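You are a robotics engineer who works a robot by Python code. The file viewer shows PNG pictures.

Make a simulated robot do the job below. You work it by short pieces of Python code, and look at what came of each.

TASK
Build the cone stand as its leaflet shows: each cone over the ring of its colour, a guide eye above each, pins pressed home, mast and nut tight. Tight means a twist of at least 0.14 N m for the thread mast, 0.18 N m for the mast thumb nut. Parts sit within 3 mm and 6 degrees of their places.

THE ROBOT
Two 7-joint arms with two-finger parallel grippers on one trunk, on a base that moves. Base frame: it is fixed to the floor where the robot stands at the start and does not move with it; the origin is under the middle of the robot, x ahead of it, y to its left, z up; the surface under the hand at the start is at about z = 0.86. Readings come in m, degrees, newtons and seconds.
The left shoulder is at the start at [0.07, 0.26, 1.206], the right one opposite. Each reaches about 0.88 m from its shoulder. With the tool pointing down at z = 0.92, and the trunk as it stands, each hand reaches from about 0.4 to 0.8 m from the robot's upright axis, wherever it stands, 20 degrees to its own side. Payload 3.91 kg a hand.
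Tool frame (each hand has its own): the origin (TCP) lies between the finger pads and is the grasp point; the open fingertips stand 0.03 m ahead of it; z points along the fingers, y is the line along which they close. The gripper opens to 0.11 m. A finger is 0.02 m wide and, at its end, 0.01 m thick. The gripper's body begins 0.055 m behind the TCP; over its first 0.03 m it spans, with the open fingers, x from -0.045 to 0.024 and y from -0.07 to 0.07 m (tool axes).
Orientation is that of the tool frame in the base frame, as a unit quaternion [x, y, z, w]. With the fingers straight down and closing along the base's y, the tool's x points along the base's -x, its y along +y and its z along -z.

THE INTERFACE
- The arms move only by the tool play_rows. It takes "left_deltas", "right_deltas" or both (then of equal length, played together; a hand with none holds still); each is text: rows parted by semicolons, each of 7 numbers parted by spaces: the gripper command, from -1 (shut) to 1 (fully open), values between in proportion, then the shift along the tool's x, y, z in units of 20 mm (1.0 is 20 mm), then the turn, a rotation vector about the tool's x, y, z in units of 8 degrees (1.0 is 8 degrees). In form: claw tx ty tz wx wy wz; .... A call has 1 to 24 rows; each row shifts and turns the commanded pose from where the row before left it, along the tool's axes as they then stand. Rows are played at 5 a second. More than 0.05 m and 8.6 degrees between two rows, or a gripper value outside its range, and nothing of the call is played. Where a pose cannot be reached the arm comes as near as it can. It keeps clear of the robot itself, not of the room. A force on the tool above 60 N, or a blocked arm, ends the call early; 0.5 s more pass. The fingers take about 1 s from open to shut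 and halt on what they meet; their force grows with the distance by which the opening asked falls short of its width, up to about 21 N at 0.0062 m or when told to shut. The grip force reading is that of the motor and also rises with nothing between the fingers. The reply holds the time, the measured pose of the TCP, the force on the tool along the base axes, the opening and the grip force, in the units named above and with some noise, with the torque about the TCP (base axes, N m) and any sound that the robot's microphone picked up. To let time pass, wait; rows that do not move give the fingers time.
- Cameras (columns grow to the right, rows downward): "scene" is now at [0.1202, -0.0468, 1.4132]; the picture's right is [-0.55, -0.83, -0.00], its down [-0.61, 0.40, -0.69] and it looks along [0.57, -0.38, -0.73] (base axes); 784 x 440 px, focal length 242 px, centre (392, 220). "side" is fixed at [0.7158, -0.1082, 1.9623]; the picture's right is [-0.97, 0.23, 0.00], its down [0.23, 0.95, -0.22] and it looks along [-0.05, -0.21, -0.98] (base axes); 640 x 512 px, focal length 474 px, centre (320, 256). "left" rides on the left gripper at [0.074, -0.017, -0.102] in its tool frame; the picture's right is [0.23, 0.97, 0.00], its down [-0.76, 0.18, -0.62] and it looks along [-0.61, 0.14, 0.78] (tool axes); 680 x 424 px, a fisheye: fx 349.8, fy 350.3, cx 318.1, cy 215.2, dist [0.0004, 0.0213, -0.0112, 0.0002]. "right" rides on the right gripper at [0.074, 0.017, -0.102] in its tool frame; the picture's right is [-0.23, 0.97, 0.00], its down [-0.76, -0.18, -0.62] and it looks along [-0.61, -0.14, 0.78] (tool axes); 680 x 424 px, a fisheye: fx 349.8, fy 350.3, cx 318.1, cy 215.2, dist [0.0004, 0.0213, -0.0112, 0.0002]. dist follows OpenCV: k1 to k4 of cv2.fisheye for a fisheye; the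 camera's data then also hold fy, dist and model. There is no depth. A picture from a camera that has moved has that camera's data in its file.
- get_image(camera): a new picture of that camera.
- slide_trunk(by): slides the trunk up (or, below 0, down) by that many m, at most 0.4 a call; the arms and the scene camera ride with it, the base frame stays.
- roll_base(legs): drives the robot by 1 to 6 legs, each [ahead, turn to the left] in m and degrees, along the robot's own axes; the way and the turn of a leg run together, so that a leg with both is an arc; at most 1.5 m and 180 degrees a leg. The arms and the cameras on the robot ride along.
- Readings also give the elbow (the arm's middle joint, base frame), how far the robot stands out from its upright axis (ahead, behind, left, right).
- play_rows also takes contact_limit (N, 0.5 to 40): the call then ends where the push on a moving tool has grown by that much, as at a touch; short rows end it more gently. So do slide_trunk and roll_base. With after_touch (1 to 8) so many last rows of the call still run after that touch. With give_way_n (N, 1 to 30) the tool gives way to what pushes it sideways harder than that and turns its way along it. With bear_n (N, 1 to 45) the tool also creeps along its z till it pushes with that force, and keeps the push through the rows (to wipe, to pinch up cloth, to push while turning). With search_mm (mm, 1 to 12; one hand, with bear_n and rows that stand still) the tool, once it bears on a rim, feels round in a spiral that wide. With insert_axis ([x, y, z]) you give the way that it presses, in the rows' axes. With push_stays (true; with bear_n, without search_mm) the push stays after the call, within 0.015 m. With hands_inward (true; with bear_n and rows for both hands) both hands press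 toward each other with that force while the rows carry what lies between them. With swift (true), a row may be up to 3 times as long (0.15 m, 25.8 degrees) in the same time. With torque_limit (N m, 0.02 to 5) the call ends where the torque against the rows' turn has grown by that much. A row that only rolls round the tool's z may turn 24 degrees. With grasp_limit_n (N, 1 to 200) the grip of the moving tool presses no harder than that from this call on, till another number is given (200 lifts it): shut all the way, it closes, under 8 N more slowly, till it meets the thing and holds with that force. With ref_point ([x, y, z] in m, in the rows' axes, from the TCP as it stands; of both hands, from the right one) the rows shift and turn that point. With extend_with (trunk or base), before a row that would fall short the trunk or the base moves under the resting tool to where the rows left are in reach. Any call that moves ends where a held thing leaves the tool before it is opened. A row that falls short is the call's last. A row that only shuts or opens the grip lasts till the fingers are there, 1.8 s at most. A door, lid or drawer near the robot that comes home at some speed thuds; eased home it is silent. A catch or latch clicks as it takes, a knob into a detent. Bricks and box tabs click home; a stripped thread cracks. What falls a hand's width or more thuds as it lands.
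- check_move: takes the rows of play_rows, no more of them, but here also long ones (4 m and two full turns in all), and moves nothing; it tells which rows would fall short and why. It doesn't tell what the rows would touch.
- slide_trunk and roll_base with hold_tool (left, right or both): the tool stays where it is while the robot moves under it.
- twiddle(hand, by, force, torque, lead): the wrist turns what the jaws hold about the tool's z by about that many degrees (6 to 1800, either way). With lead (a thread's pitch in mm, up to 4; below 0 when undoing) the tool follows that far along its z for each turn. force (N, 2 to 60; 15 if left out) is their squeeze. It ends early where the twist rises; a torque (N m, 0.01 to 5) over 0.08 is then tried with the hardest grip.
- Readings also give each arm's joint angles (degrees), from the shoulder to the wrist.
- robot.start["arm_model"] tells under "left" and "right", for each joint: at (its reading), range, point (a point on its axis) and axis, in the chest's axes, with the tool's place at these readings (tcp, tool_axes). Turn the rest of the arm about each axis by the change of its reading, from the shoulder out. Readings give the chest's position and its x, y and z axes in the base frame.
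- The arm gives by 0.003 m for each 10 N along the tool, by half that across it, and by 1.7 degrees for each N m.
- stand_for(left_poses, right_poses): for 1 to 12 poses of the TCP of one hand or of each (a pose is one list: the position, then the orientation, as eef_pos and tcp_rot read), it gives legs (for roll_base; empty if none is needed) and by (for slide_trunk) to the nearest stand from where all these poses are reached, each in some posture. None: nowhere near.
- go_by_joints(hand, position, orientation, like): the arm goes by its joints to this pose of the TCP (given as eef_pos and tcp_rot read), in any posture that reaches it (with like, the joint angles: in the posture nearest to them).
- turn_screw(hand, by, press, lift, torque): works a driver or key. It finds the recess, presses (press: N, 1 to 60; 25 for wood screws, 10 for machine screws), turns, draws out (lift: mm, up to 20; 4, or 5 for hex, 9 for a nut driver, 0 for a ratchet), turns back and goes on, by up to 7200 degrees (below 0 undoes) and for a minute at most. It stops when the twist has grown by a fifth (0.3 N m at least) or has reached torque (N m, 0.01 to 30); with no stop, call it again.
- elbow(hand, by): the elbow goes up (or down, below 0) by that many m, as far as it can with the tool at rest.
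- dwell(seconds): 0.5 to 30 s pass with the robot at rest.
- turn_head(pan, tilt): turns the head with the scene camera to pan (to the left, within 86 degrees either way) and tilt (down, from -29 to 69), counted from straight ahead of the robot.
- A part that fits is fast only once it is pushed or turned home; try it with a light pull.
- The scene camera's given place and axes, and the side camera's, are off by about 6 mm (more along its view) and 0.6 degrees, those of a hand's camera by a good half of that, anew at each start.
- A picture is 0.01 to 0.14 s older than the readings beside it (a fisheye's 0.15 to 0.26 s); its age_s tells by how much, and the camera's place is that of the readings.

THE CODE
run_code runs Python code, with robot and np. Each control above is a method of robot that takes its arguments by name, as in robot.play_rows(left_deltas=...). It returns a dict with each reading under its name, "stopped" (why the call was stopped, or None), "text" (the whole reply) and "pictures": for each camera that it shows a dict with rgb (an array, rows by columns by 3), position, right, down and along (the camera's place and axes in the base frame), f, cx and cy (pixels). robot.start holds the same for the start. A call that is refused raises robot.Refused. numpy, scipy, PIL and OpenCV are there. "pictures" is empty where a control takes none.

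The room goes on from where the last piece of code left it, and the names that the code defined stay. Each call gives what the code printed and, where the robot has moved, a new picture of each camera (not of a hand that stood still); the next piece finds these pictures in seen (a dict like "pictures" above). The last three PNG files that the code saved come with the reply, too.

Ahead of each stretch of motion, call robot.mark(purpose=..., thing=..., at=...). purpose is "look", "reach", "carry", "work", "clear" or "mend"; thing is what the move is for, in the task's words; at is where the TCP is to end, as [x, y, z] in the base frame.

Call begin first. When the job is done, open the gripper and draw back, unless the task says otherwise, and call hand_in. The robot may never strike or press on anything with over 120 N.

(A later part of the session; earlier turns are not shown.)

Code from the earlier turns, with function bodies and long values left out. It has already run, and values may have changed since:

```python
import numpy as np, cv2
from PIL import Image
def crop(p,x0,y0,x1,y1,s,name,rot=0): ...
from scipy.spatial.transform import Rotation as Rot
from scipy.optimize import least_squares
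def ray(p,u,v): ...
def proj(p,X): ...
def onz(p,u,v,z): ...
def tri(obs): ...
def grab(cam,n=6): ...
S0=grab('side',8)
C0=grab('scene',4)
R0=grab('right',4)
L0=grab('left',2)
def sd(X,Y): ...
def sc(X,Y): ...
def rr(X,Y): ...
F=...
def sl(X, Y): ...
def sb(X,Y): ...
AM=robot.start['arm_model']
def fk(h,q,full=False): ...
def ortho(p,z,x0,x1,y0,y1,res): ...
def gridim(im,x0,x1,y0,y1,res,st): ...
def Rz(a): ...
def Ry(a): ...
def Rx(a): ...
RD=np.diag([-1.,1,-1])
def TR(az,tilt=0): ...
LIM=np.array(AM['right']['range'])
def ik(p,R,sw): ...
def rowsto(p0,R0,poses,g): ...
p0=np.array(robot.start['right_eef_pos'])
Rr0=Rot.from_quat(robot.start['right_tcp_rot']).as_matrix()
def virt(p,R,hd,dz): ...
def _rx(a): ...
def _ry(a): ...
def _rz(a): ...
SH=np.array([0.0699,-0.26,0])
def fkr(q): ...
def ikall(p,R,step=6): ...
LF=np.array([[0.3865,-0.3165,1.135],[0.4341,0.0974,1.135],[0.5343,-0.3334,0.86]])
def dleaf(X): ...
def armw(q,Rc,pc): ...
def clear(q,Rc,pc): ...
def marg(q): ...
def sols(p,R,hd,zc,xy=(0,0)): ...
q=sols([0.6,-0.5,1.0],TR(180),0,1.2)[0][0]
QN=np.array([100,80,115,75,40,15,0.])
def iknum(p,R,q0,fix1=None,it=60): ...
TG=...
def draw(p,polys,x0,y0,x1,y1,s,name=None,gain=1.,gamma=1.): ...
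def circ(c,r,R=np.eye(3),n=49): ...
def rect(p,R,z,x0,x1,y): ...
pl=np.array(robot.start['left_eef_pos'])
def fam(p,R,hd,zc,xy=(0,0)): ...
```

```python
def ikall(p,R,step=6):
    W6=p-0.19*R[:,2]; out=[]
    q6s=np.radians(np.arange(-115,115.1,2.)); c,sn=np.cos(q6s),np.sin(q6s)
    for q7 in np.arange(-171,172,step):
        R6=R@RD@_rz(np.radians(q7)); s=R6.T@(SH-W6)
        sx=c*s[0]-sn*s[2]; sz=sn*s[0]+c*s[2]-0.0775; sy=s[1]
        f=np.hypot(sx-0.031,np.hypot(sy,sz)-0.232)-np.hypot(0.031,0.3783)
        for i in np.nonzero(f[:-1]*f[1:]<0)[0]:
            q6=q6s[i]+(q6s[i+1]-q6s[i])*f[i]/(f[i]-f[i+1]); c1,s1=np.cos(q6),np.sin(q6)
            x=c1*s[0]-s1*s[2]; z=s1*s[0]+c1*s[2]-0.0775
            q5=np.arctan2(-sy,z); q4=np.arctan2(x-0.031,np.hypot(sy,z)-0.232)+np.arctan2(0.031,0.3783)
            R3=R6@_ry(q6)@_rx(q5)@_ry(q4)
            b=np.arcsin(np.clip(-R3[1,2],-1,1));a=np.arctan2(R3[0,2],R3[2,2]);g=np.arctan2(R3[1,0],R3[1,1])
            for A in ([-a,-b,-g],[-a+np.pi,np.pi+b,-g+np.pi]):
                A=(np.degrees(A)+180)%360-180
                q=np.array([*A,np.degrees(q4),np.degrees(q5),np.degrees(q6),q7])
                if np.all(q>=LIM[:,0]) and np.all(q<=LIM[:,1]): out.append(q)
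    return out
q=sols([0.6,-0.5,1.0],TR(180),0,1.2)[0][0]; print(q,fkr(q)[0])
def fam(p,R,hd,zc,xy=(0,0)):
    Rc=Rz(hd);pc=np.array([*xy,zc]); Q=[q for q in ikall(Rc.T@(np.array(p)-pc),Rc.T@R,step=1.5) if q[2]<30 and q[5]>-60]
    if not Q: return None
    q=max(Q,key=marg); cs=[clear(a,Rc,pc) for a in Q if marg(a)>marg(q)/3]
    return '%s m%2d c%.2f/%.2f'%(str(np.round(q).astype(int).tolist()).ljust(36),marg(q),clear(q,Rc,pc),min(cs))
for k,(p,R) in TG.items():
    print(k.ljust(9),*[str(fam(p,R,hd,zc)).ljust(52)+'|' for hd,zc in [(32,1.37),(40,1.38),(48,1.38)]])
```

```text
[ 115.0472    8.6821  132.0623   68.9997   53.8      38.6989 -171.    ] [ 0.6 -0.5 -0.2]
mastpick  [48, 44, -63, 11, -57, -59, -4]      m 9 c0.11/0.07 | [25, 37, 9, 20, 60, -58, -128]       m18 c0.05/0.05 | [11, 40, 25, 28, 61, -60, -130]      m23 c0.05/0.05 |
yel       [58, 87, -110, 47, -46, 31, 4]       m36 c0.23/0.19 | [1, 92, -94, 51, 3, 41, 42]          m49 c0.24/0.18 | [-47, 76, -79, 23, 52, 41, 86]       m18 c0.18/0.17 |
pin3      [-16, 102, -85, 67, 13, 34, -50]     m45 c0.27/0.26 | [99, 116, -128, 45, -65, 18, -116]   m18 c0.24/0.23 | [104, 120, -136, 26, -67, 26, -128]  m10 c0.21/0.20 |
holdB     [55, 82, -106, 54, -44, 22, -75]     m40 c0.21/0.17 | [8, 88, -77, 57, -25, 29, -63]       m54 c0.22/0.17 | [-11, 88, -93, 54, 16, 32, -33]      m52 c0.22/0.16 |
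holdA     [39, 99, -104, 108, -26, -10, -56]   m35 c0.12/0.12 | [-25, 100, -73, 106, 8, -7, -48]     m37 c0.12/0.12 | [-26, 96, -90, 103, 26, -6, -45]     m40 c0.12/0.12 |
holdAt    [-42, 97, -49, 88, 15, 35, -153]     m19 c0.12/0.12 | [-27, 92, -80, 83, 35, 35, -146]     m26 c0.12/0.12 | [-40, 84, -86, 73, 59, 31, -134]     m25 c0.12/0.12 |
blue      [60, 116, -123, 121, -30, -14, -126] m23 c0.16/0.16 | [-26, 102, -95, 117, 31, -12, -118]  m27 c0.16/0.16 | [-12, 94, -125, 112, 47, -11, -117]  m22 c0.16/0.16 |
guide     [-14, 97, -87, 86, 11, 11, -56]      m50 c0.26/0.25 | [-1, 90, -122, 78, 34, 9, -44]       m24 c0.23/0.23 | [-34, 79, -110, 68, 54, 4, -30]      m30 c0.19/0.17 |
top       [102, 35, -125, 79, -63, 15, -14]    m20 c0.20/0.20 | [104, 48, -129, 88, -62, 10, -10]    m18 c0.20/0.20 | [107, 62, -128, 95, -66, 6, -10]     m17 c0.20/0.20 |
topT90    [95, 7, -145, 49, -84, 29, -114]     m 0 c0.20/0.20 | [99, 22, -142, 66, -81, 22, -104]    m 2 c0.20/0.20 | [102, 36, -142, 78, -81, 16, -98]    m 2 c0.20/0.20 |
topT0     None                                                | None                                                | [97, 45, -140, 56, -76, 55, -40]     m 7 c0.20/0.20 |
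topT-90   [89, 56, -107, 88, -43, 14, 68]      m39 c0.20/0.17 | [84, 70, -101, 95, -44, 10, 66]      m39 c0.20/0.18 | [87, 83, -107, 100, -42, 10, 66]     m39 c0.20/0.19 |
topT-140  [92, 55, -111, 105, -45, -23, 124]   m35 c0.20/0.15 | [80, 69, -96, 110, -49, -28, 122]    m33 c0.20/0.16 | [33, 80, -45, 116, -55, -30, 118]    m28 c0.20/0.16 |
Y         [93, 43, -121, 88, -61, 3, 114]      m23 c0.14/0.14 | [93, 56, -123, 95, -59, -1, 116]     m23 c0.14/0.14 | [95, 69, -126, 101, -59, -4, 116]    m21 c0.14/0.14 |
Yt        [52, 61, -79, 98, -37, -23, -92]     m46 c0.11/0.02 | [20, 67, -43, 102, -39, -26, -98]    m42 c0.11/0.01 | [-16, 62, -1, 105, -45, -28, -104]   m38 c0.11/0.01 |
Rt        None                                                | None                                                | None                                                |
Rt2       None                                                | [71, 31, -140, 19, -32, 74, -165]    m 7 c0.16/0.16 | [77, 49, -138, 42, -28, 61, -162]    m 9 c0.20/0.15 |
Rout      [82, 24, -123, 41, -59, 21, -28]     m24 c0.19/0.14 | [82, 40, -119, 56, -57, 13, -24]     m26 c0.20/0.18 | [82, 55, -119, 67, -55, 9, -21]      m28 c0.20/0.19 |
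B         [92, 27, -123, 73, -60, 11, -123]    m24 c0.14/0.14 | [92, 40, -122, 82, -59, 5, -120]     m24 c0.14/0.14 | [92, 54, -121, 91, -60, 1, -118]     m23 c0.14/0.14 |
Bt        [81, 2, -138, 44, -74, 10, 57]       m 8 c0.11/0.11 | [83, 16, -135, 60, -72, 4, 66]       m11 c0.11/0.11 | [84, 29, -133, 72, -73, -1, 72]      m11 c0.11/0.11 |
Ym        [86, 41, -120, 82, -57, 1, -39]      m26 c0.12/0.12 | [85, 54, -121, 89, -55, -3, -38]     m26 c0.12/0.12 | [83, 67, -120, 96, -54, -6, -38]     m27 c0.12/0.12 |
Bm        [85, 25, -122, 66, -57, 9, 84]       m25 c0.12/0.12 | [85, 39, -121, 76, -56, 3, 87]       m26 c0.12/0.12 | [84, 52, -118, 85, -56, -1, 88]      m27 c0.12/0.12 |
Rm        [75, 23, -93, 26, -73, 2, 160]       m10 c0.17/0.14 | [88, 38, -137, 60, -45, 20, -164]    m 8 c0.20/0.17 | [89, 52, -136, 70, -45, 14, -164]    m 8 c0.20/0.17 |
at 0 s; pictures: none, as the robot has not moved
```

```python
vdir=np.array([0.0945,0.9955,0]); 
def mastR(al,roll): return Rot.from_rotvec(-vdir*np.radians(roll)).as_matrix()@TR(-95.4,90-al)
print(mastR(45,20)[:,2])
for al in [35,45,55]:
    for roll in [0,15,28]:
        print(al,roll,*[str(fam([0.703,-0.485,0.905],mastR(al,roll),hd,zc)).ljust(52)+'|' for hd,zc in [(32,1.37),(37,1.37),(42,1.37)]])
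for al in [35,45,55]:
    for az in [-170,-140,-110,-80,-50,-20,0]:
        print(al,az,*[str(fam([0.696,0.006,1.06],TR(az,-al),hd,zc)).ljust(52)+'|' for hd,zc in [(37,1.37)]])
for al,roll in [(35,0),(35,15),(45,0),(45,20)]:
    poses=[virt(p,R,37,0.165) for p,R in [([0.6,-0.35,1.2],TR(-120)),([0.69,-0.45,1.0],mastR(al,roll)),([0.703,-0.485,0.905],mastR(al,roll)),([0.703,-0.45,1.1],mastR(al,roll)),([0.696,0,1.15],TR(-130,-al)),([0.696,0,1.06],TR(-130,-al)),([0.696,0,1.06],TR(-80,-al)),([0.696,0,1.06],TR(-50,-al)),([0.696,0,1.06],TR(-30,-al)),([0.696,0,1.06],TR(-10,-al))]]
    print(al,roll,robot.check_move(right_deltas=rowsto(p0,Rr0,poses,1))['text'])
```

```text
[ 0.1742 -0.7268 -0.6644]
35 0 [35, 32, 1, 20, 65, -59, -135]       m18 c0.05/0.05 | [58, 48, -132, 28, -68, -3, 40]      m15 c0.13/0.04 | [55, 57, -127, 35, -67, -6, 44]      m16 c0.15/0.04 |
35 15 [63, 48, -129, 41, -67, -19, 57]     m16 c0.14/0.00 | [61, 56, -128, 47, -66, -20, 60]     m17 c0.16/0.00 | [57, 63, -125, 51, -64, -21, 62]     m19 c0.16/0.00 |
35 28 [64, 51, -129, 50, -66, -31, 72]     m18 c0.15/0.00 | [60, 59, -125, 54, -65, -32, 74]     m19 c0.16/0.01 | [57, 65, -126, 58, -62, -31, 76]     m21 c0.17/0.00 |
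45 0 [64, 49, -128, 33, -66, -4, 36]      m17 c0.15/0.04 | [63, 58, -126, 40, -65, -6, 39]      m19 c0.16/0.04 | [60, 65, -125, 46, -62, -5, 42]      m21 c0.17/0.12 |
45 15 [67, 58, -122, 53, -62, -24, 52]     m21 c0.17/0.00 | [63, 65, -120, 57, -61, -24, 54]     m23 c0.18/0.00 | [58, 72, -118, 60, -58, -24, 56]     m26 c0.18/0.12 |
45 28 [64, 62, -118, 62, -59, -38, 63]     m25 c0.17/0.00 | [60, 69, -116, 66, -57, -38, 64]     m27 c0.18/0.00 | [53, 75, -113, 68, -54, -37, 66]     m30 c0.18/0.13 |
55 0 [67, 56, -123, 41, -63, -3, 33]      m21 c0.17/0.05 | [66, 64, -123, 47, -60, -3, 36]      m23 c0.18/0.11 | [61, 72, -120, 50, -57, -3, 38]      m26 c0.19/0.11 |
55 15 [68, 66, -118, 61, -55, -22, 46]     m28 c0.18/0.11 | [62, 73, -113, 64, -54, -23, 46]     m30 c0.19/0.11 | [54, 80, -109, 66, -50, -22, 48]     m33 c0.19/0.10 |
55 28 [4, 65, -19, 71, -48, -60, 15]       m36 c0.13/0.13 | [-15, 64, 1, 73, -46, -60, 12]       m38 c0.13/0.13 | [42, 83, -100, 75, -41, -35, 56]     m42 c0.18/0.12 |
35 -170 [80, 55, -92, 109, -75, -43, 168]    m 4 c0.18/0.18 |
35 -140 [79, 66, -94, 110, -48, -30, 120]    m33 c0.20/0.14 |
35 -110 [80, 69, -96, 102, -41, -5, 86]      m42 c0.20/0.14 |
35 -80 [87, 64, -104, 88, -45, 21, 56]      m38 c0.20/0.18 |
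35 -50 [94, 52, -119, 69, -54, 44, 22]      m28 c0.20/0.20 |
35 -20 [93, 30, -141, 41, -72, 71, -26]     m 6 c0.20/0.20 |
35 0 [78, 30, -144, 20, 75, 114, 92]      m 0 c0.18/0.18 |
45 -170 [69, 55, -81, 113, -78, -59, 168]    m 4 c0.15/0.15 |
45 -140 [32, 63, -36, 113, -50, -41, 100]    m30 c0.13/0.05 |
45 -110 [45, 71, -55, 103, -40, -7, 75]      m41 c0.17/0.09 |
45 -80 [80, 67, -100, 86, -36, 27, 54]      m47 c0.20/0.16 |
45 -50 [89, 51, -116, 62, -53, 56, 18]      m30 c0.20/0.20 |
45 -20 [76, 36, -137, 24, 64, 107, 96]      m 7 c0.18/0.17 |
45 0 None                                                |
55 -170 None                                                |
55 -140 [8, 39, 7, 114, -53, -47, 69]        m29 c0.00/0.00 |
55 -110 [17, 63, -19, 102, -41, -6, 63]      m41 c0.11/0.03 |
55 -80 [69, 69, -90, 84, -29, 34, 52]       m55 c0.20/0.14 |
55 -50 [85, 49, -115, 53, -53, 69, 14]      m31 c0.20/0.20 |
55 -20 [78, 36, -138, 28, 33, 107, 68]      m 8 c0.18/0.17 |
55 0 None                                                |
35 0 right hand would fall short: row 2, 3, 4, 8, 9, 10 (row 2: joint 1 at its end (1 is at the shoulder); short by 0.051 m and 13.0 degrees; another posture of the arm reaches the last pose; with extend_with the robot looks for a place from which the rows are in reach)
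35 15 right hand would fall short: row 2, 3, 4, 8, 9, 10 (row 2: joint 1 at its end (1 is at the shoulder); short by 0.044 m and 10.0 degrees; another posture of the arm reaches the last pose; with extend_with the robot looks for a place from which the rows are in reach)
45 0 right hand would fall short: row 2, 3, 4, 8, 9, 10 (row 2: joint 1 at its end (1 is at the shoulder); short by 0.031 m and 6.0 degrees; another posture of the arm reaches the last pose; with extend_with the robot looks for a place from which the rows are in reach)
45 20 right hand would fall short: row 2, 3, 4, 8, 9, 10 (row 2: joint 1 at its end (1 is at the shoulder); short by 0.019 m and 4.0 degrees; another posture of the arm reaches the last pose; with extend_with the robot looks for a place from which the rows are in reach)
at 0 s; pictures: scene, side
```

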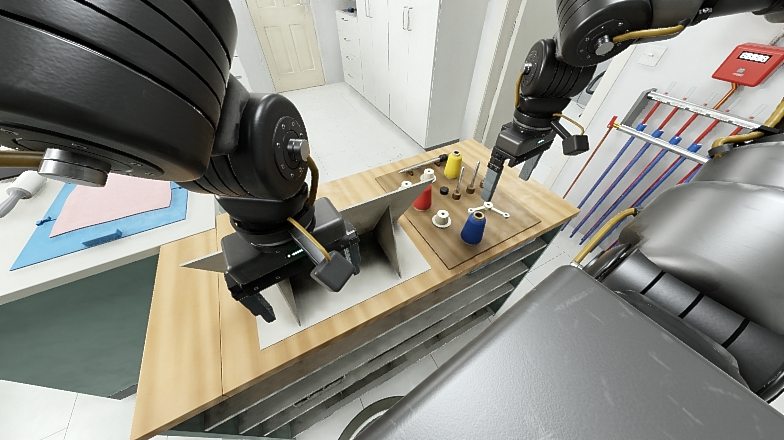

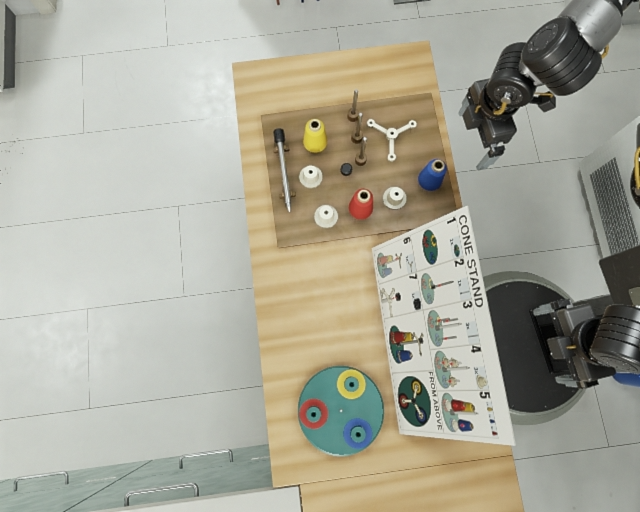

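```python
robot.mark(purpose='reach',thing='thread mast',at=[0.536,-0.176,1.274])
r=robot.slide_trunk(by=0.165); print(r['stopped'],r['right_eef_pos'],r['left_eef_pos'],r['chest position'])
if r['right_eef_pos'][2]>1.25:
    r=robot.roll_base(legs=[[0,37]])
print(r['text']); ST=r
```

```text
None [0.3227, -0.4649, 1.2737] [0.3147, -0.0455, 1.2915] [0.0009, -0.0008, 1.3702]
time_s: 5.0
left_eef_pos: [0.2792, 0.1512, 1.2925]
left_tcp_rot: [-0.316, 0.949, 0.001, 0.0]
left_wrist_force: [-0.7, 0.5, 0.1]
left_torque: [0.02, 0.0, 0.02]
left_opening: 0.1102
left_grip_force: 0.0
left_joint angles: [132.1, -5.4, -92.5, 117.4, -62.1, 33.3, -139.7]
left_elbow: [0.1615, 0.3653, 1.6189]
right_eef_pos: [0.5362, -0.1787, 1.2742]
right_tcp_rot: [-0.316, 0.949, 0.001, -0.001]
right_wrist_force: [0.1, -0.1, 0.4]
right_torque: [0.03, 0.02, -0.01]
right_opening: 0.1101
right_grip_force: 0.0
right_joint angles: [-1.5, 124.0, 9.8, 133.0, -70.2, 29.2, 141.7]
right_elbow: [0.429, -0.3907, 1.5868]
trunk travel left (down, up): [-0.881, 0.059]
robot x, y, heading: [-0.0022, -0.002, 36.8]
stands out: [0.43, 0.284, 0.323, 0.656]
chest position: [0.0007, -0.001, 1.3703]
chest axes: [[0.8002, 0.5998, 0.0002], [-0.5998, 0.8002, 0.0009], [0.0004, -0.0008, 1.0]]
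head pan, tilt: [-33.5, 46.6]
at 5 s; pictures: scene, right, left, side
```

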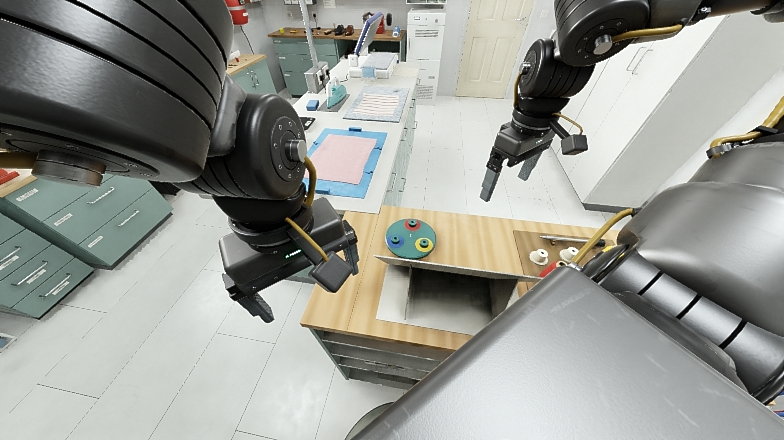

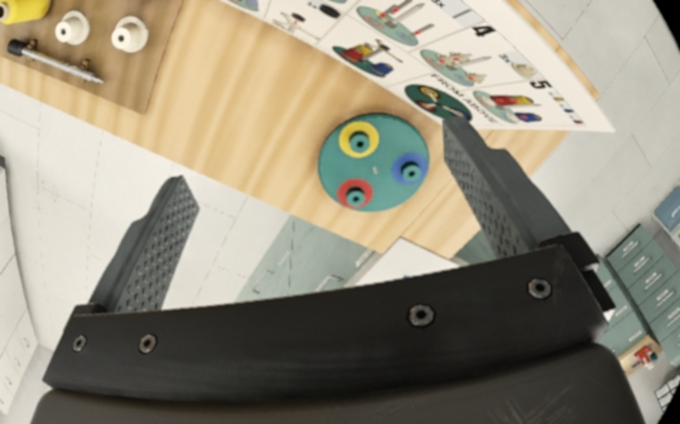

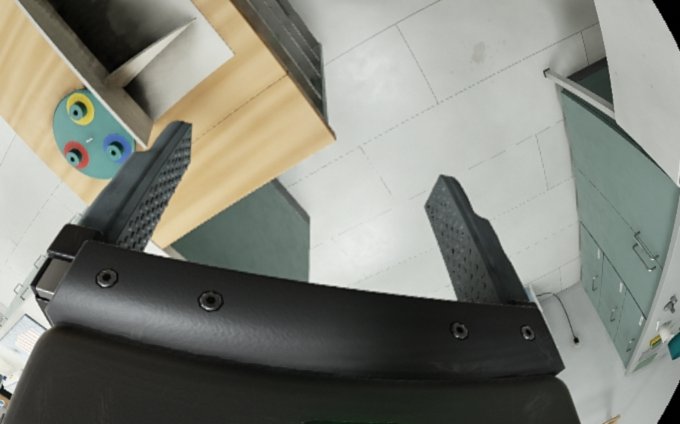

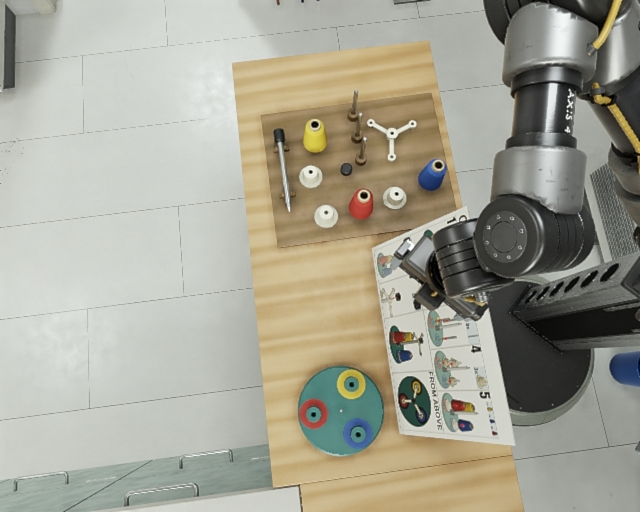

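```python
ps=[robot.get_image(camera='right')['pictures']['right'] for i in range(5)]
for p in ps: print(p['position'],p['along'],p['right'])
R1=grab('right',4);C1=grab('scene',4);L1=grab('left',4)
crop(R1,305,100,445,225,8,'a.png')
crop(R1,0,0,170,120,7,'b.png')
a=draw(C1,[],380,212,444,266,11);b=draw(L1,[],44,80,143,179,6)
Image.fromarray(np.hstack([a,b])).save('c.png')
```

```text
[ 0.4676 -0.2082  1.3759] [ 0.5694  0.2514 -0.7827] [-0.4024  0.9155  0.0013]
[ 0.4676 -0.2082  1.3759] [ 0.5694  0.2514 -0.7827] [-0.4024  0.9155  0.0013]
[ 0.4676 -0.2082  1.3759] [ 0.5694  0.2514 -0.7827] [-0.4024  0.9155  0.0013]
[ 0.4676 -0.2082  1.3759] [ 0.5694  0.2514 -0.7827] [-0.4024  0.9155  0.0013]
[ 0.4676 -0.2082  1.3759] [ 0.5694  0.2514 -0.7827] [-0.4024  0.9155  0.0013]
at 5 s; pictures: a.png, b.png, c.png
```

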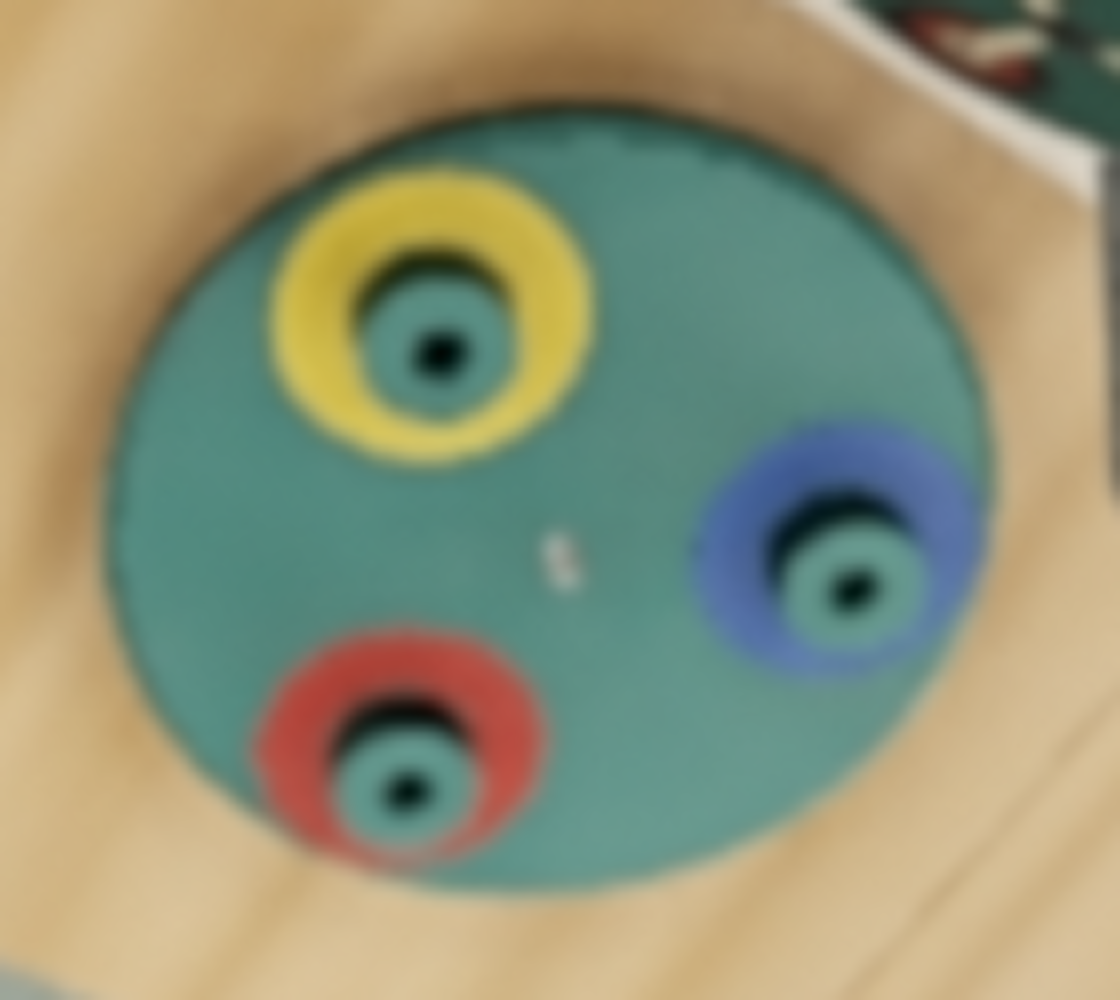

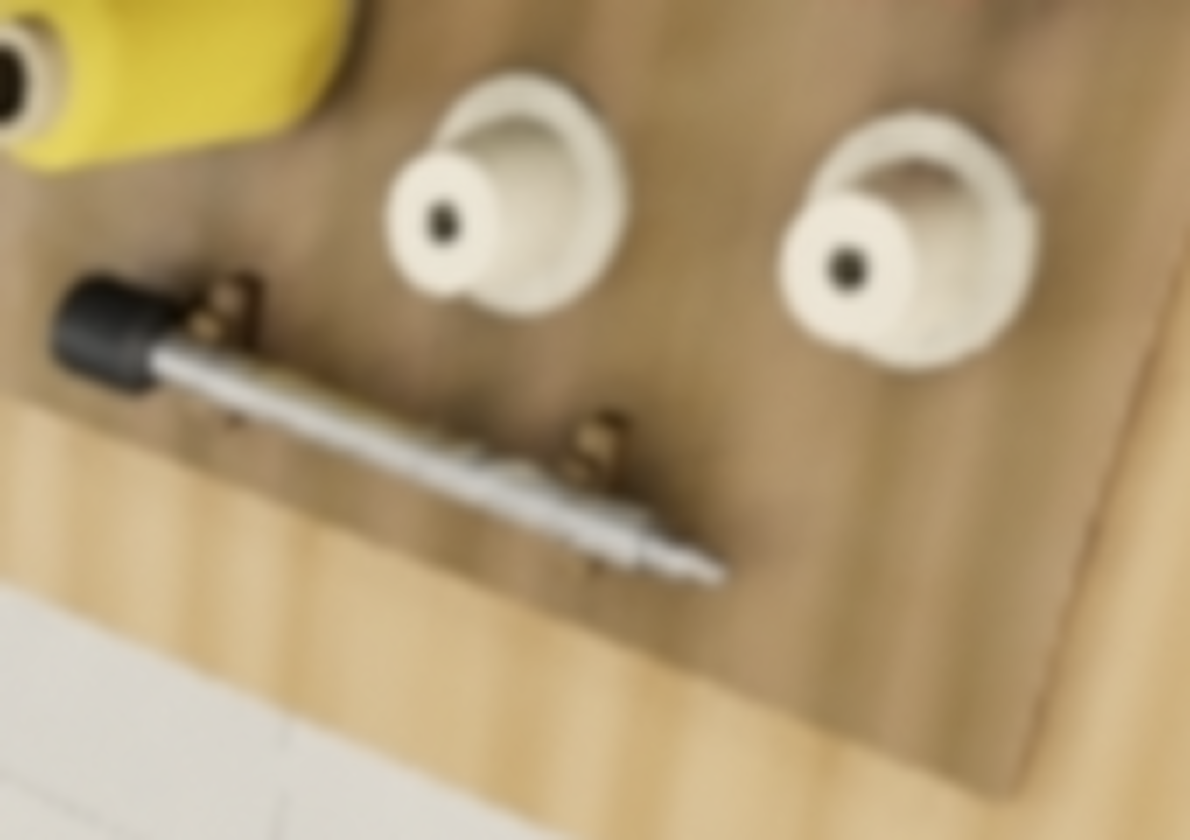

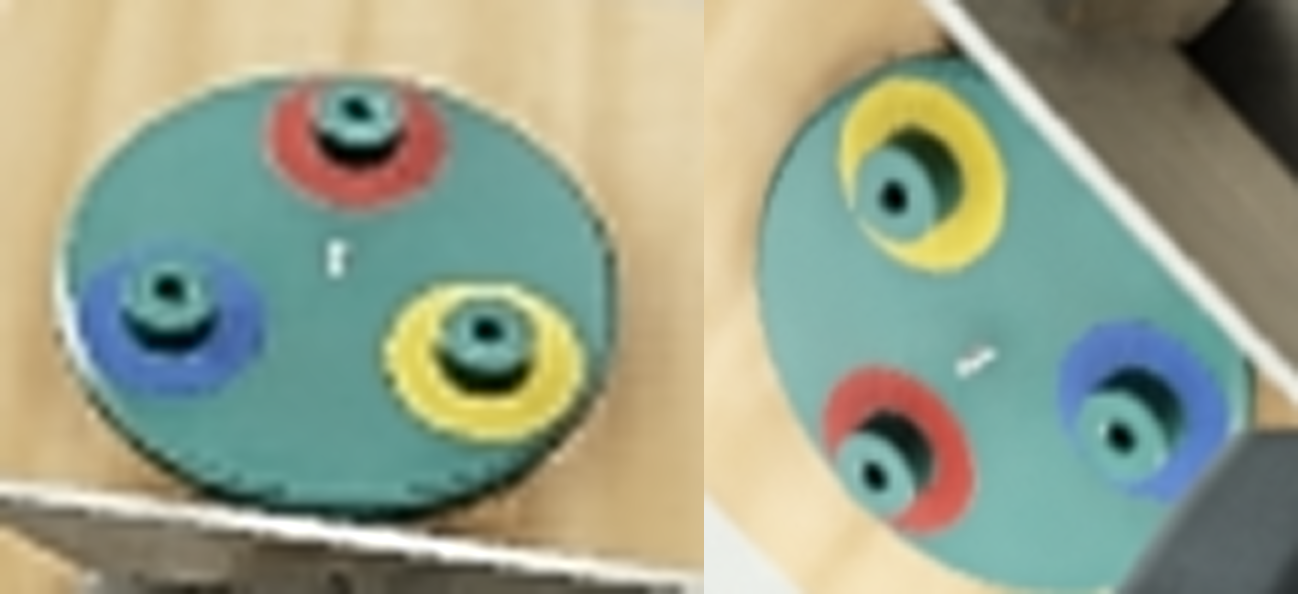

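```python
def blob(p,u,v,r,dark=True,ch=None):
    g=p['rgb'].astype(np.float32); g=g.mean(2) if ch is None else g[...,ch]
    s=8
    for _ in range(3):
        xs=np.arange(-r,r+1e-6,1/s); X,Y=np.meshgrid(xs,xs)
        c=cv2.remap(g,(X+u-0.5).astype(np.float32),(Y+v-0.5).astype(np.float32),cv2.INTER_CUBIC)
        if dark: c=-c
        rr_=np.hypot(X,Y); bg=np.median(c[(rr_>0.85*r)&(rr_<=r)]); pk=c[rr_<0.6*r].max()
        m=(c>(bg+pk)/2)&(rr_<r)
        n,lab=cv2.connectedComponents(m.astype(np.uint8)); k=lab.ravel()[np.argmax(np.where(rr_<0.6*r,c,-1e9))]; m=lab==k
        u+=X[m].mean(); v+=Y[m].mean()
    return float(u),float(v)
VIEWS={'S0':('side',S0),'C0':('scene',C0),'R0':('right',R0),'R1':('right',R1),'C1':('scene',C1),'L1':('left',L1),'L0':('left',L0)}
OBS=[]
def vname(p): return [k for k,(c,q) in VIEWS.items() if q is p][0]
def add(name,p,u,v,r=None,sig=0.6,dark=True):
    if r:
        u2,v2=blob(p,u,v,r,dark)
        if np.hypot(u2-u,v2-v)>max(1,r/2): print('blob moved',name,vname(p),u2-u,v2-v)
        u,v=u2,v2; sig=min(sig,0.3)
    OBS[:]=[o for o in OBS if not(o[0]==name and o[1]==vname(p))]
    OBS.append((name,vname(p),u,v,sig))
RB={'blue_top':(5,4.5,15),'yel_top':(5,3,None),'red_top':(5,None,None),'hold':(4,3.5,8),'hub':(4,2.5,8),'eye':(3,2,6)}
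for k,v in F.items():
    for p,u,w in v:
        rad=[x for kk,x in RB.items() if k.startswith(kk)]
        rad=rad[0][['S0','C0','R0'].index(vname(p))] if rad else None
        add(k,p,u,w,rad,sig=1.5 if (k in('red_top','nut') or k.startswith('mast')) else 0.8)
def r1a(X,Y): return (R1,305+X/8,100+Y/8)
def r1b(X,Y): return (R1,X/7,Y/7)
def c1(X,Y): return (C1,380+X/11,212+Y/11)
def l1(X,Y): return (L1,44+(X-704)/6,80+Y/6)
for k,o in dict(sY=[sb(600,266),r1a(440,354),c1(485,329),l1(894,197)],sR=[sb(258,537),r1a(407,792),c1(356,108),l1(874,477)],sB=[sb(659,716),r1a(853,591),c1(168,288),l1(1120,436)]).items():
    for a,rad in zip(o,(5,6,2.6,5)): add(k,*a,rad)
for a in [sb(504,502),r1a(568,582),c1(336,245),l1(963,369)]: add('stud',*a)
add('holdB',*r1b(443,222),6);add('holdC',*r1b(848,270),6);add('masttip',*r1b(725,577),sig=1);add('mastneck',*r1b(160,355),sig=1.5);add('matc2',*r1b(1008,800),sig=1)
add('leafTR',*sl(1505,55),sig=1);add('leafTR',C0,179,264.5,sig=1.5);add('leafTR',R1,615,132,sig=2);add('leafTR',C1,373,255.5,sig=1.5)
SCREWS=[blob(R0,u,v,4.5) for u,v in [(79.5,343.5),(148,344),(421,315.5),(539.5,288.5)]]; print(SCREWS)
CAL={c:np.zeros(6) for c in ['side','scene','right','left']}; PT={}; VE={}
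def corr(p,cam,d=None,e=None):
    d=CAL[cam] if d is None else d
    if e is not None: d=d+e
    M=np.stack([p['right'],p['down'],p['along']],1); q=dict(p)
    q['position']=np.array(p['position'])+M@d[:3]; M=M@cv2.Rodrigues(np.array(d[3:6],float))[0]
    q['right'],q['down'],q['along']=M.T; return q
# nominal right camera in the tool frame
def pose(r,h='right'): return np.array(r[h+'_eef_pos']),Rot.from_quat(r[h+'_tcp_rot']).as_matrix()
def intool(p,r):
    t,R=pose(r); q=dict(p); q['position']=R.T@(p['position']-t)
    for k in ['right','down','along']: q[k]=R.T@p[k]
    return q
for p,r in [(R0,robot.start),(R1,ST)]:
    q=intool(p,r); print(q['position'],q['right'],q['down'],q['along'])
CT=intool(R0,robot.start)
def BA(verbose=True,extra=None):
    names=sorted({o[0] for o in OBS if sum(a[0]==o[0] for a in OBS)>1}); cams=list(CAL); vs=sorted({o[1] for o in OBS})
    for n in names:
        if n not in PT: PT[n]=tri([(VIEWS[o[1]][1],o[2],o[3]) for o in OBS if o[0]==n])[0]
    x0=np.r_[np.concatenate([CAL[c] for c in cams]),np.concatenate([VE.get(v,np.zeros(6)) for v in vs]),np.concatenate([PT[n] for n in names]),[0.024,-0.062,0.028,0.055]]
    by={v:[o for o in OBS if o[1]==v and o[0] in names] for v in vs}
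    def un(x):
        C=dict(zip(cams,x[:24].reshape(-1,6)));E=dict(zip(vs,x[24:24+6*len(vs)].reshape(-1,6)));P=dict(zip(names,x[24+6*len(vs):-4].reshape(-1,3)));return C,E,P,x[-4:]
    def res(x,rep=False):
        C,E,P,s=un(x);o=[]
        for v in vs:
            cam,p=VIEWS[v]
            o.append(E[v]/np.array([3e-4]*3+[0.0012]*3)*(10 if cam=='side' else 1))
            if not by[v]: continue
            q=corr(p,cam,C[cam],E[v]); d=np.atleast_2d(proj(q,[P[a[0]] for a in by[v]]))-np.array([a[2:4] for a in by[v]])
            o.append((d/np.array([[a[4]] for a in by[v]])).ravel())
            if rep:
                for a,e in zip(by[v],d):
                    if np.linalg.norm(e)>2.2*a[4]: print('  resid',a[:2],np.round(e,1))
        for c in cams: o.append(C[c]/(np.array([.004,.004,.007,.007,.007,.007])*(1 if c in('side','scene') else 0.58)))
        q=corr(CT,'right',C['right']); d=proj(q,[[s[0],y,s[1]] for y in(-s[3],-s[2],s[2],s[3])])-np.array(SCREWS)
        if rep: print('screws',np.round(d,1).ravel(),s)
        o.append(d.ravel()/0.8); o.append([(s[0]-0.024)/0.002])
        if all(k in P for k in('sY','sR','sB','stud')):
            c=(P['sY']+P['sR']+P['sB'])/3
            o.append((P['stud']-c)[:2]/1e-4); o.append((Rz(120)@(P['sY']-c)-(P['sR']-c))/1e-4); o.append([(P['sY'][2]-c[2])/1e-4])
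        for a,b in SAMEZ:
            if a in P and b in P: o.append([(P[a][2]-P[b][2])/2e-4])
        if extra: o.append(extra(C,P))
        return np.concatenate(o)
    S=least_squares(res,x0,x_scale=1e-3,loss='soft_l1',f_scale=2.); C,E,P,s=un(S.x); CAL.update(C);VE.update(E);PT.update(P)
    sd_=np.sqrt(np.diag(np.linalg.inv(S.jac.T@S.jac))); sC,sE,sP,_=un(sd_)
    res(S.x,True); print('cost',S.cost)
    for c in cams: print(c,np.round(C[c][:3]*1e3,1),np.round(np.degrees(C[c][3:]),2),'+-',np.round(sC[c][:3]*1e3,1),np.round(np.degrees(sC[c][3:]),2))
    for n in names:
        if verbose is True or (verbose and n in verbose): print(n,P[n],np.round(sP[n]*1e3,1))
SAMEZ=[('holdA','holdB'),('holdA','holdC'),('blue_top','yel_top'),('blue_top','red_top'),('eye1','eye2'),('pin1top','pin2top'),('matc1','matc2'),('masttip','mastneck')]
BA()
```

```text
[(78.89844626398266, 343.0737456571165), (147.08409649561295, 343.39762138079806), (421.1562052860899, 314.7242588650476), (540.1337607407793, 287.7760574764172)]
[ 0.0736  0.0163 -0.1019] [-0.228   0.9736 -0.0001] [-0.761  -0.1781 -0.6238] [-0.6075 -0.1422  0.7815]
[ 0.0727  0.0178 -0.1016] [-0.2268  0.974   0.0009] [-0.7614 -0.1767 -0.6238] [-0.6074 -0.1421  0.7816]
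screws [-0.1 -0.1  0.1 -0.2  0.1  0.2 -0.   0.1] [ 0.0249 -0.0704  0.0257  0.047 ]
cost 5.226178440131185
side [-0.6 -0.9 -0.8] [ 0.21 -0.16 -0.16] +- [3.4 3.1 3.3] [0.16 0.2  0.16]
scene [-0.5  0.4  1.1] [-0.19 -0.05  0.29] +- [2.5 2.5 2.6] [0.17 0.19 0.18]
right [ 3.8 -0.1 -0.1] [ 0.1  -0.07  0.02] +- [0.9 1.7 2.6] [0.15 0.16 0.1 ]
left [ 1.3 -0.1 -0.6] [-0.    0.09  0.02] +- [2.1 1.9 3.1] [0.19 0.19 0.19]
blue_top [ 0.3594 -0.4694  0.9682] [1.9 1.3 3. ]
eye1 [ 0.4339 -0.5489  0.881 ] [2.3 1.8 3.4]
eye2 [ 0.3603 -0.6223  0.881 ] [2.1 2.1 3.4]
holdA [ 0.4541 -0.4447  0.9078] [2.2 1.4 3.2]
holdB [ 0.6384 -0.5448  0.9078] [2.7 2.  3.2]
holdC [ 0.6258 -0.4384  0.9078] [2.5 1.7 3.2]
hub [ 0.4182 -0.6065  0.8874] [2.3 2.1 3.4]
leafTR [0.4343 0.0952 1.1306] [2.1 2.  3.4]
mastneck [ 0.6932 -0.6443  0.8926] [3.9 4.7 5.5]
masttip [ 0.7088 -0.4647  0.8926] [3.7 3.2 5.5]
matc1 [ 0.2878 -0.7     0.871 ] [2.6 3.5 4.4]
matc2 [ 0.7536 -0.3921  0.871 ] [3.4 2.3 4.4]
nut [ 0.5506 -0.5415  0.8877] [3.9 2.8 5. ]
pin1top [ 0.51   -0.5589  0.992 ] [2.7 2.4 3.2]
pin2top [ 0.5044 -0.6184  0.992 ] [2.7 2.2 3.2]
red_top [ 0.5405 -0.4385  0.9682] [2.3 1.6 3. ]
sB [0.6736 0.0546 0.8953] [2.6 1.7 3.9]
sR [ 0.7569 -0.0068  0.8953] [3.  1.7 3.9]
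sY [ 0.662  -0.0482  0.8953] [2.6 1.4 3.9]
stud [ 0.6975 -0.0001  0.893 ] [2.7 1.6 4.1]
yel_top [ 0.6075 -0.6309  0.9682] [2.7 2.2 3. ]
at 5 s; pictures: none, as the robot has not moved
```

```python
def chest(r): return np.array(r['chest axes']).T,np.array(r['chest position'])
Rc,pc=chest(ST); print(Rc)
Rc=Rot.from_matrix(Rc).as_matrix()
tp,tR=np.array([0.695,-0.425,1.07]),mastR(48,6)
Q=[q for q in ikall(Rc.T@(tp-pc),Rc.T@tR,step=3) if q[2]<30 and q[5]>-60]
for q in Q: print(np.round(q).astype(int),int(marg(q)),'%.2f'%clear(q,Rc,pc),np.round(armw(q,Rc,pc)[1],2))
qt=max([q for q in Q if q[0]>40],key=marg); q0=np.array(ST['right_joint angles'])
for s in np.linspace(0,1,9):
    q=q0+(qt-q0)*s; K=armw(q,Rc,pc); print(np.round(K[4],3),np.round(K[1],2),'%.2f'%clear(q,Rc,pc))
```

```text
[[ 0.8002 -0.5998  0.0004]
 [ 0.5998  0.8002 -0.0008]
 [ 0.0002  0.0009  1.    ]]
[-63 114  20  83 -79 -11  60] 3 0.26 [ 0.54 -0.34  1.42]
[-60 119   9  85 -72  -6  63] 6 0.26 [ 0.55 -0.32  1.44]
[-59 123   2  86 -66  -2  66] 6 0.26 [ 0.56 -0.3   1.45]
[-59 127  -5  87 -60   1  69] 6 0.26 [ 0.56 -0.28  1.46]
[-60 131 -10  88 -54   4  72] 6 0.26 [ 0.57 -0.26  1.47]
[-61 134 -15  89 -48   6  75] 5 0.26 [ 0.57 -0.24  1.47]
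[-62 138 -20  90 -42   8  78] 3 0.26 [ 0.57 -0.22  1.47]
[-64 141 -24  91 -36  10  81] 2 0.26 [ 0.58 -0.2   1.47]
[-65 144 -29  91 -30  11  84] 0 0.26 [ 0.58 -0.19  1.47]
Traceback (most recent call last):
  File "code15", line 8, in <module>
    qt=max([q for q in Q if q[0]>40],key=marg); q0=np.array(ST['right_joint angles'])
ValueError: max() iterable argument is empty
at 5 s; pictures: none, as the robot has not moved
```

```python
def best(p,R,step=2):
    Q=[q for q in ikall(Rc.T@(np.array(p)-pc),Rc.T@R,step=step) if q[2]<0 and q[5]>-70 and q[0]>20]
    return max(Q,key=marg) if Q else None
for roll in [0,12,24]:
    print('roll',roll)
    for z,y in [(0.895,-0.495),(0.93,-0.475),(0.97,-0.46),(1.02,-0.45),(1.08,-0.44)]:
        o=[]
        for al in [40,50,60,75,90]:
            q=best([0.705,y,z],mastR(al,roll)); o.append('   --   ' if q is None else 'm%2d c%.2f'%(marg(q),clear(q,Rc,pc)))
        print(z,*o)
```

```text
roll 0
0.895 m24 c0.10 m22 c0.16 m27 c0.17 m33 c0.18 m34 c0.17
0.93 m13 c0.17 m17 c0.19 m22 c0.20 m27 c0.20 m33 c0.20
0.97 m 8 c0.20 m12 c0.21 m16 c0.22 m20 c0.22 m26 c0.22
1.02 m 2 c0.22 m 4 c0.23 m 7 c0.23 m10 c0.23 m15 c0.23
1.08    --       --       --       --       --   
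roll 12
0.895 m21 c0.10 m28 c0.17 m33 c0.18 m44 c0.19 m55 c0.20
0.93 m16 c0.18 m22 c0.20 m28 c0.20 m37 c0.21 m48 c0.22
0.97 m10 c0.21 m14 c0.21 m20 c0.22 m28 c0.22 m41 c0.23
1.02 m 3 c0.23 m 7 c0.23 m 9 c0.23 m17 c0.23 m35 c0.25
1.08    --       --       --    m 6 c0.24 m28 c0.27
roll 24
0.895 m24 c0.12 m33 c0.18 m42 c0.19 m58 c0.20 m55 c0.21
0.93 m18 c0.18 m26 c0.20 m35 c0.21 m28 c0.22 m43 c0.23
0.97 m11 c0.20 m18 c0.21 m27 c0.22 m43 c0.23 m50 c0.24
1.02 m 3 c0.23 m 9 c0.23 m14 c0.22 m37 c0.25 m45 c0.26
1.08    --       --       --    m27 c0.27 m41 c0.28
at 5 s; pictures: none, as the robot has not moved
```

```python
p1,Rr1=pose(ST)
def chk(poses,dh=0,dz=0,start=None):
    p,R=start or pose(ST)
    t=robot.check_move(right_deltas=rowsto(p,R,[virt(a,b,dh,dz) for a,b in poses],1))['text']
    return t.replace('right hand would fall short: ','').replace('; with extend_with the robot looks for a place from which the rows are in reach','').replace(' (1 is at the shoulder)','')
pre=[([0.45,-0.55,1.1],TR(-100)),([0.45,-0.65,0.88],TR(-90))]
trips={
'mast':pre+[([0.66,-0.5,1.0],mastR(75,12)),([0.705,-0.475,0.93],mastR(45,10)),([0.705,-0.495,0.895],mastR(42,10)),([0.705,-0.49,0.94],mastR(42,10)),([0.72,-0.35,1.02],mastR(60,10)),([0.71,-0.2,1.1],TR(-90,0)),([0.697,-0.05,1.14],TR(-60,-42)),([0.697,0,1.07],TR(-45,-42)),([0.697,0,1.07],TR(-100,-42)),([0.697,0,1.07],TR(-150,-42)),([0.697,0,1.07],TR(0))],
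'pin3R':pre+[([0.5,-0.68,0.99],TR(0)),([0.5,-0.68,1.115],TR(0)),([0.757,-0.1,1.115],TR(0)),([0.757,0,1.0],TR(0)),([0.757,0,1.1],TR(0)),([0.5,-0.62,1.08],TR(0)),([0.5,-0.62,0.99],TR(0))],
'pinB':pre+[([0.5,-0.68,0.99],TR(-90)),([0.5,-0.68,1.115],TR(-90)),([0.6,0,1.115],TR(-97)),([0.672,0.055,1.1],TR(-97)),([0.672,0.055,0.95],TR(-97)),([0.672,0.055,1.15],TR(-97)),([0.454,-0.445,1.05],TR(0)),([0.454,-0.445,0.91],TR(0))],
'coneY':pre+[([0.607,-0.63,0.96],TR(0)),([0.607,-0.63,1.08],TR(0)),([0.662,-0.048,1.12],TR(23)),([0.662,-0.048,0.95],TR(23)),([0.662,-0.048,1.1],TR(23)),([0.55,-0.45,1.05],TR(23)),([0.36,-0.47,1.05],TR(0)),([0.36,-0.47,0.96],TR(0))]}
for dh,dz in [(0,0),(0,0.055),(-7,0.03),(10,-0.1),(20,-0.12)]:
    print(dh,dz)
    for k,v in trips.items(): print('  ',k,chk(v,dh,dz))
```

```text
0 0
   mast every row is in reach
   pin3R row 6, 7 (row 6: joint 1, 2 at its end; short by 0.074 m and 0.0 degrees; another posture of the arm reaches the last pose)
   pinB row 7, 8 (row 7: joint 1, 2 at its end; short by 0.149 m and 0.0 degrees; another posture of the arm reaches the last pose)
   coneY row 6 (row 6: joint 1, 2 at its end; short by 0.052 m and 0.0 degrees; another posture of the arm reaches the last pose)
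0 0.055
   mast every row is in reach
   pin3R every row is in reach
   pinB every row is in reach
   coneY every row is in reach
-7 0.03
   mast every row is in reach
   pin3R row 5, 6, 7, 8 (row 5: joint 1, 2 at its end; short by 0.008 m and 0.0 degrees; another posture of the arm reaches the last pose)
   pinB row 5, 6, 7, 8, 9 (row 5: joint 1, 2 at its end; short by 0.007 m and 0.0 degrees; another posture of the arm reaches the last pose)
   coneY every row is in reach
10 -0.1
   mast every row is in reach
   pin3R every row is in reach
   pinB every row is in reach
   coneY every row is in reach
20 -0.12
   mast row 1, 2, 3 (row 1: joint 2, 5 at its end; short by 0.259 m and 11.0 degrees; another posture of the arm reaches the last pose)
   pin3R row 1, 2, 3, 4, 5 (row 1: joint 2, 5 at its end; short by 0.259 m and 11.0 degrees; another posture of the arm reaches the last pose)
   pinB row 1, 2, 3, 4, 5, 9, 10 (row 1: joint 2, 5 at its end; short by 0.259 m and 11.0 degrees; another posture of the arm reaches the last pose)
   coneY row 1, 2, 3 (row 1: joint 2, 5 at its end; short by 0.259 m and 11.0 degrees; another posture of the arm reaches the last pose)
at 5 s; pictures: scene, side
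```

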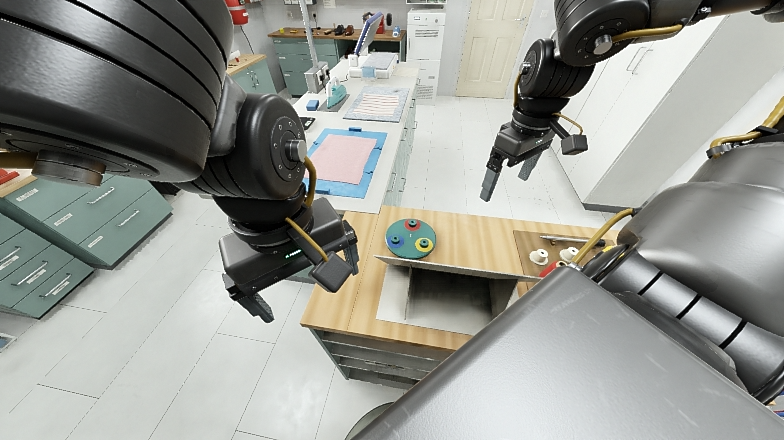

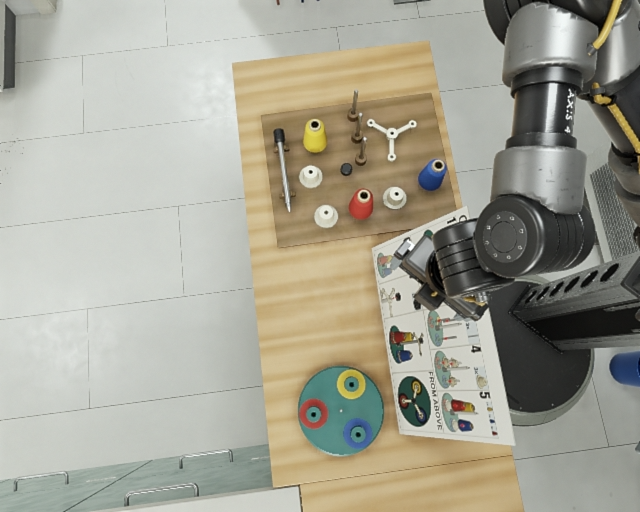

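```python
robot.mark(purpose='reach',thing='thread mast',at=[0.69,-0.44,1.08])
ST=robot.slide_trunk(by=0.052); print(ST['chest position'],ST['trunk travel left (down, up)'])
Rc,pc=chest(ST); Rc=Rot.from_matrix(Rc).as_matrix()
tp,tR=np.array([0.685,-0.44,1.08]),mastR(62,12)
qt=best(tp,tR); q0=np.array(ST['right_joint angles']); print(qt,marg(qt))
for s in np.linspace(0,1,11):
    q=q0+(qt-q0)*s; K=armw(q,Rc,pc); print(np.round(K[4],3),np.round(K[1],2),'%.2f'%clear(q,Rc,pc))
```

```text
[0.0017, -0.0005, 1.4235] [-0.933, 0.007]
[ 114.3738   85.3468 -140.9926   86.8721  -75.5601  -24.6024   49.    ] 6.007374902932355
[ 0.537 -0.179  1.327] [ 0.43 -0.39  1.64] 0.23
[ 0.567 -0.223  1.314] [ 0.41 -0.43  1.61] 0.25
[ 0.588 -0.266  1.29 ] [ 0.39 -0.46  1.58] 0.25
[ 0.602 -0.303  1.254] [ 0.39 -0.48  1.54] 0.24
[ 0.61  -0.331  1.211] [ 0.39 -0.49  1.51] 0.23
[ 0.616 -0.349  1.166] [ 0.4  -0.5   1.47] 0.22
[ 0.622 -0.361  1.125] [ 0.41 -0.49  1.44] 0.21
[ 0.63  -0.372  1.091] [ 0.43 -0.48  1.42] 0.20
[ 0.643 -0.387  1.071] [ 0.45 -0.46  1.41] 0.20
[ 0.661 -0.408  1.066] [ 0.47 -0.45  1.41] 0.22
[ 0.685 -0.44   1.08 ] [ 0.48 -0.43  1.42] 0.26
at 6 s; pictures: scene, right, left, side
```

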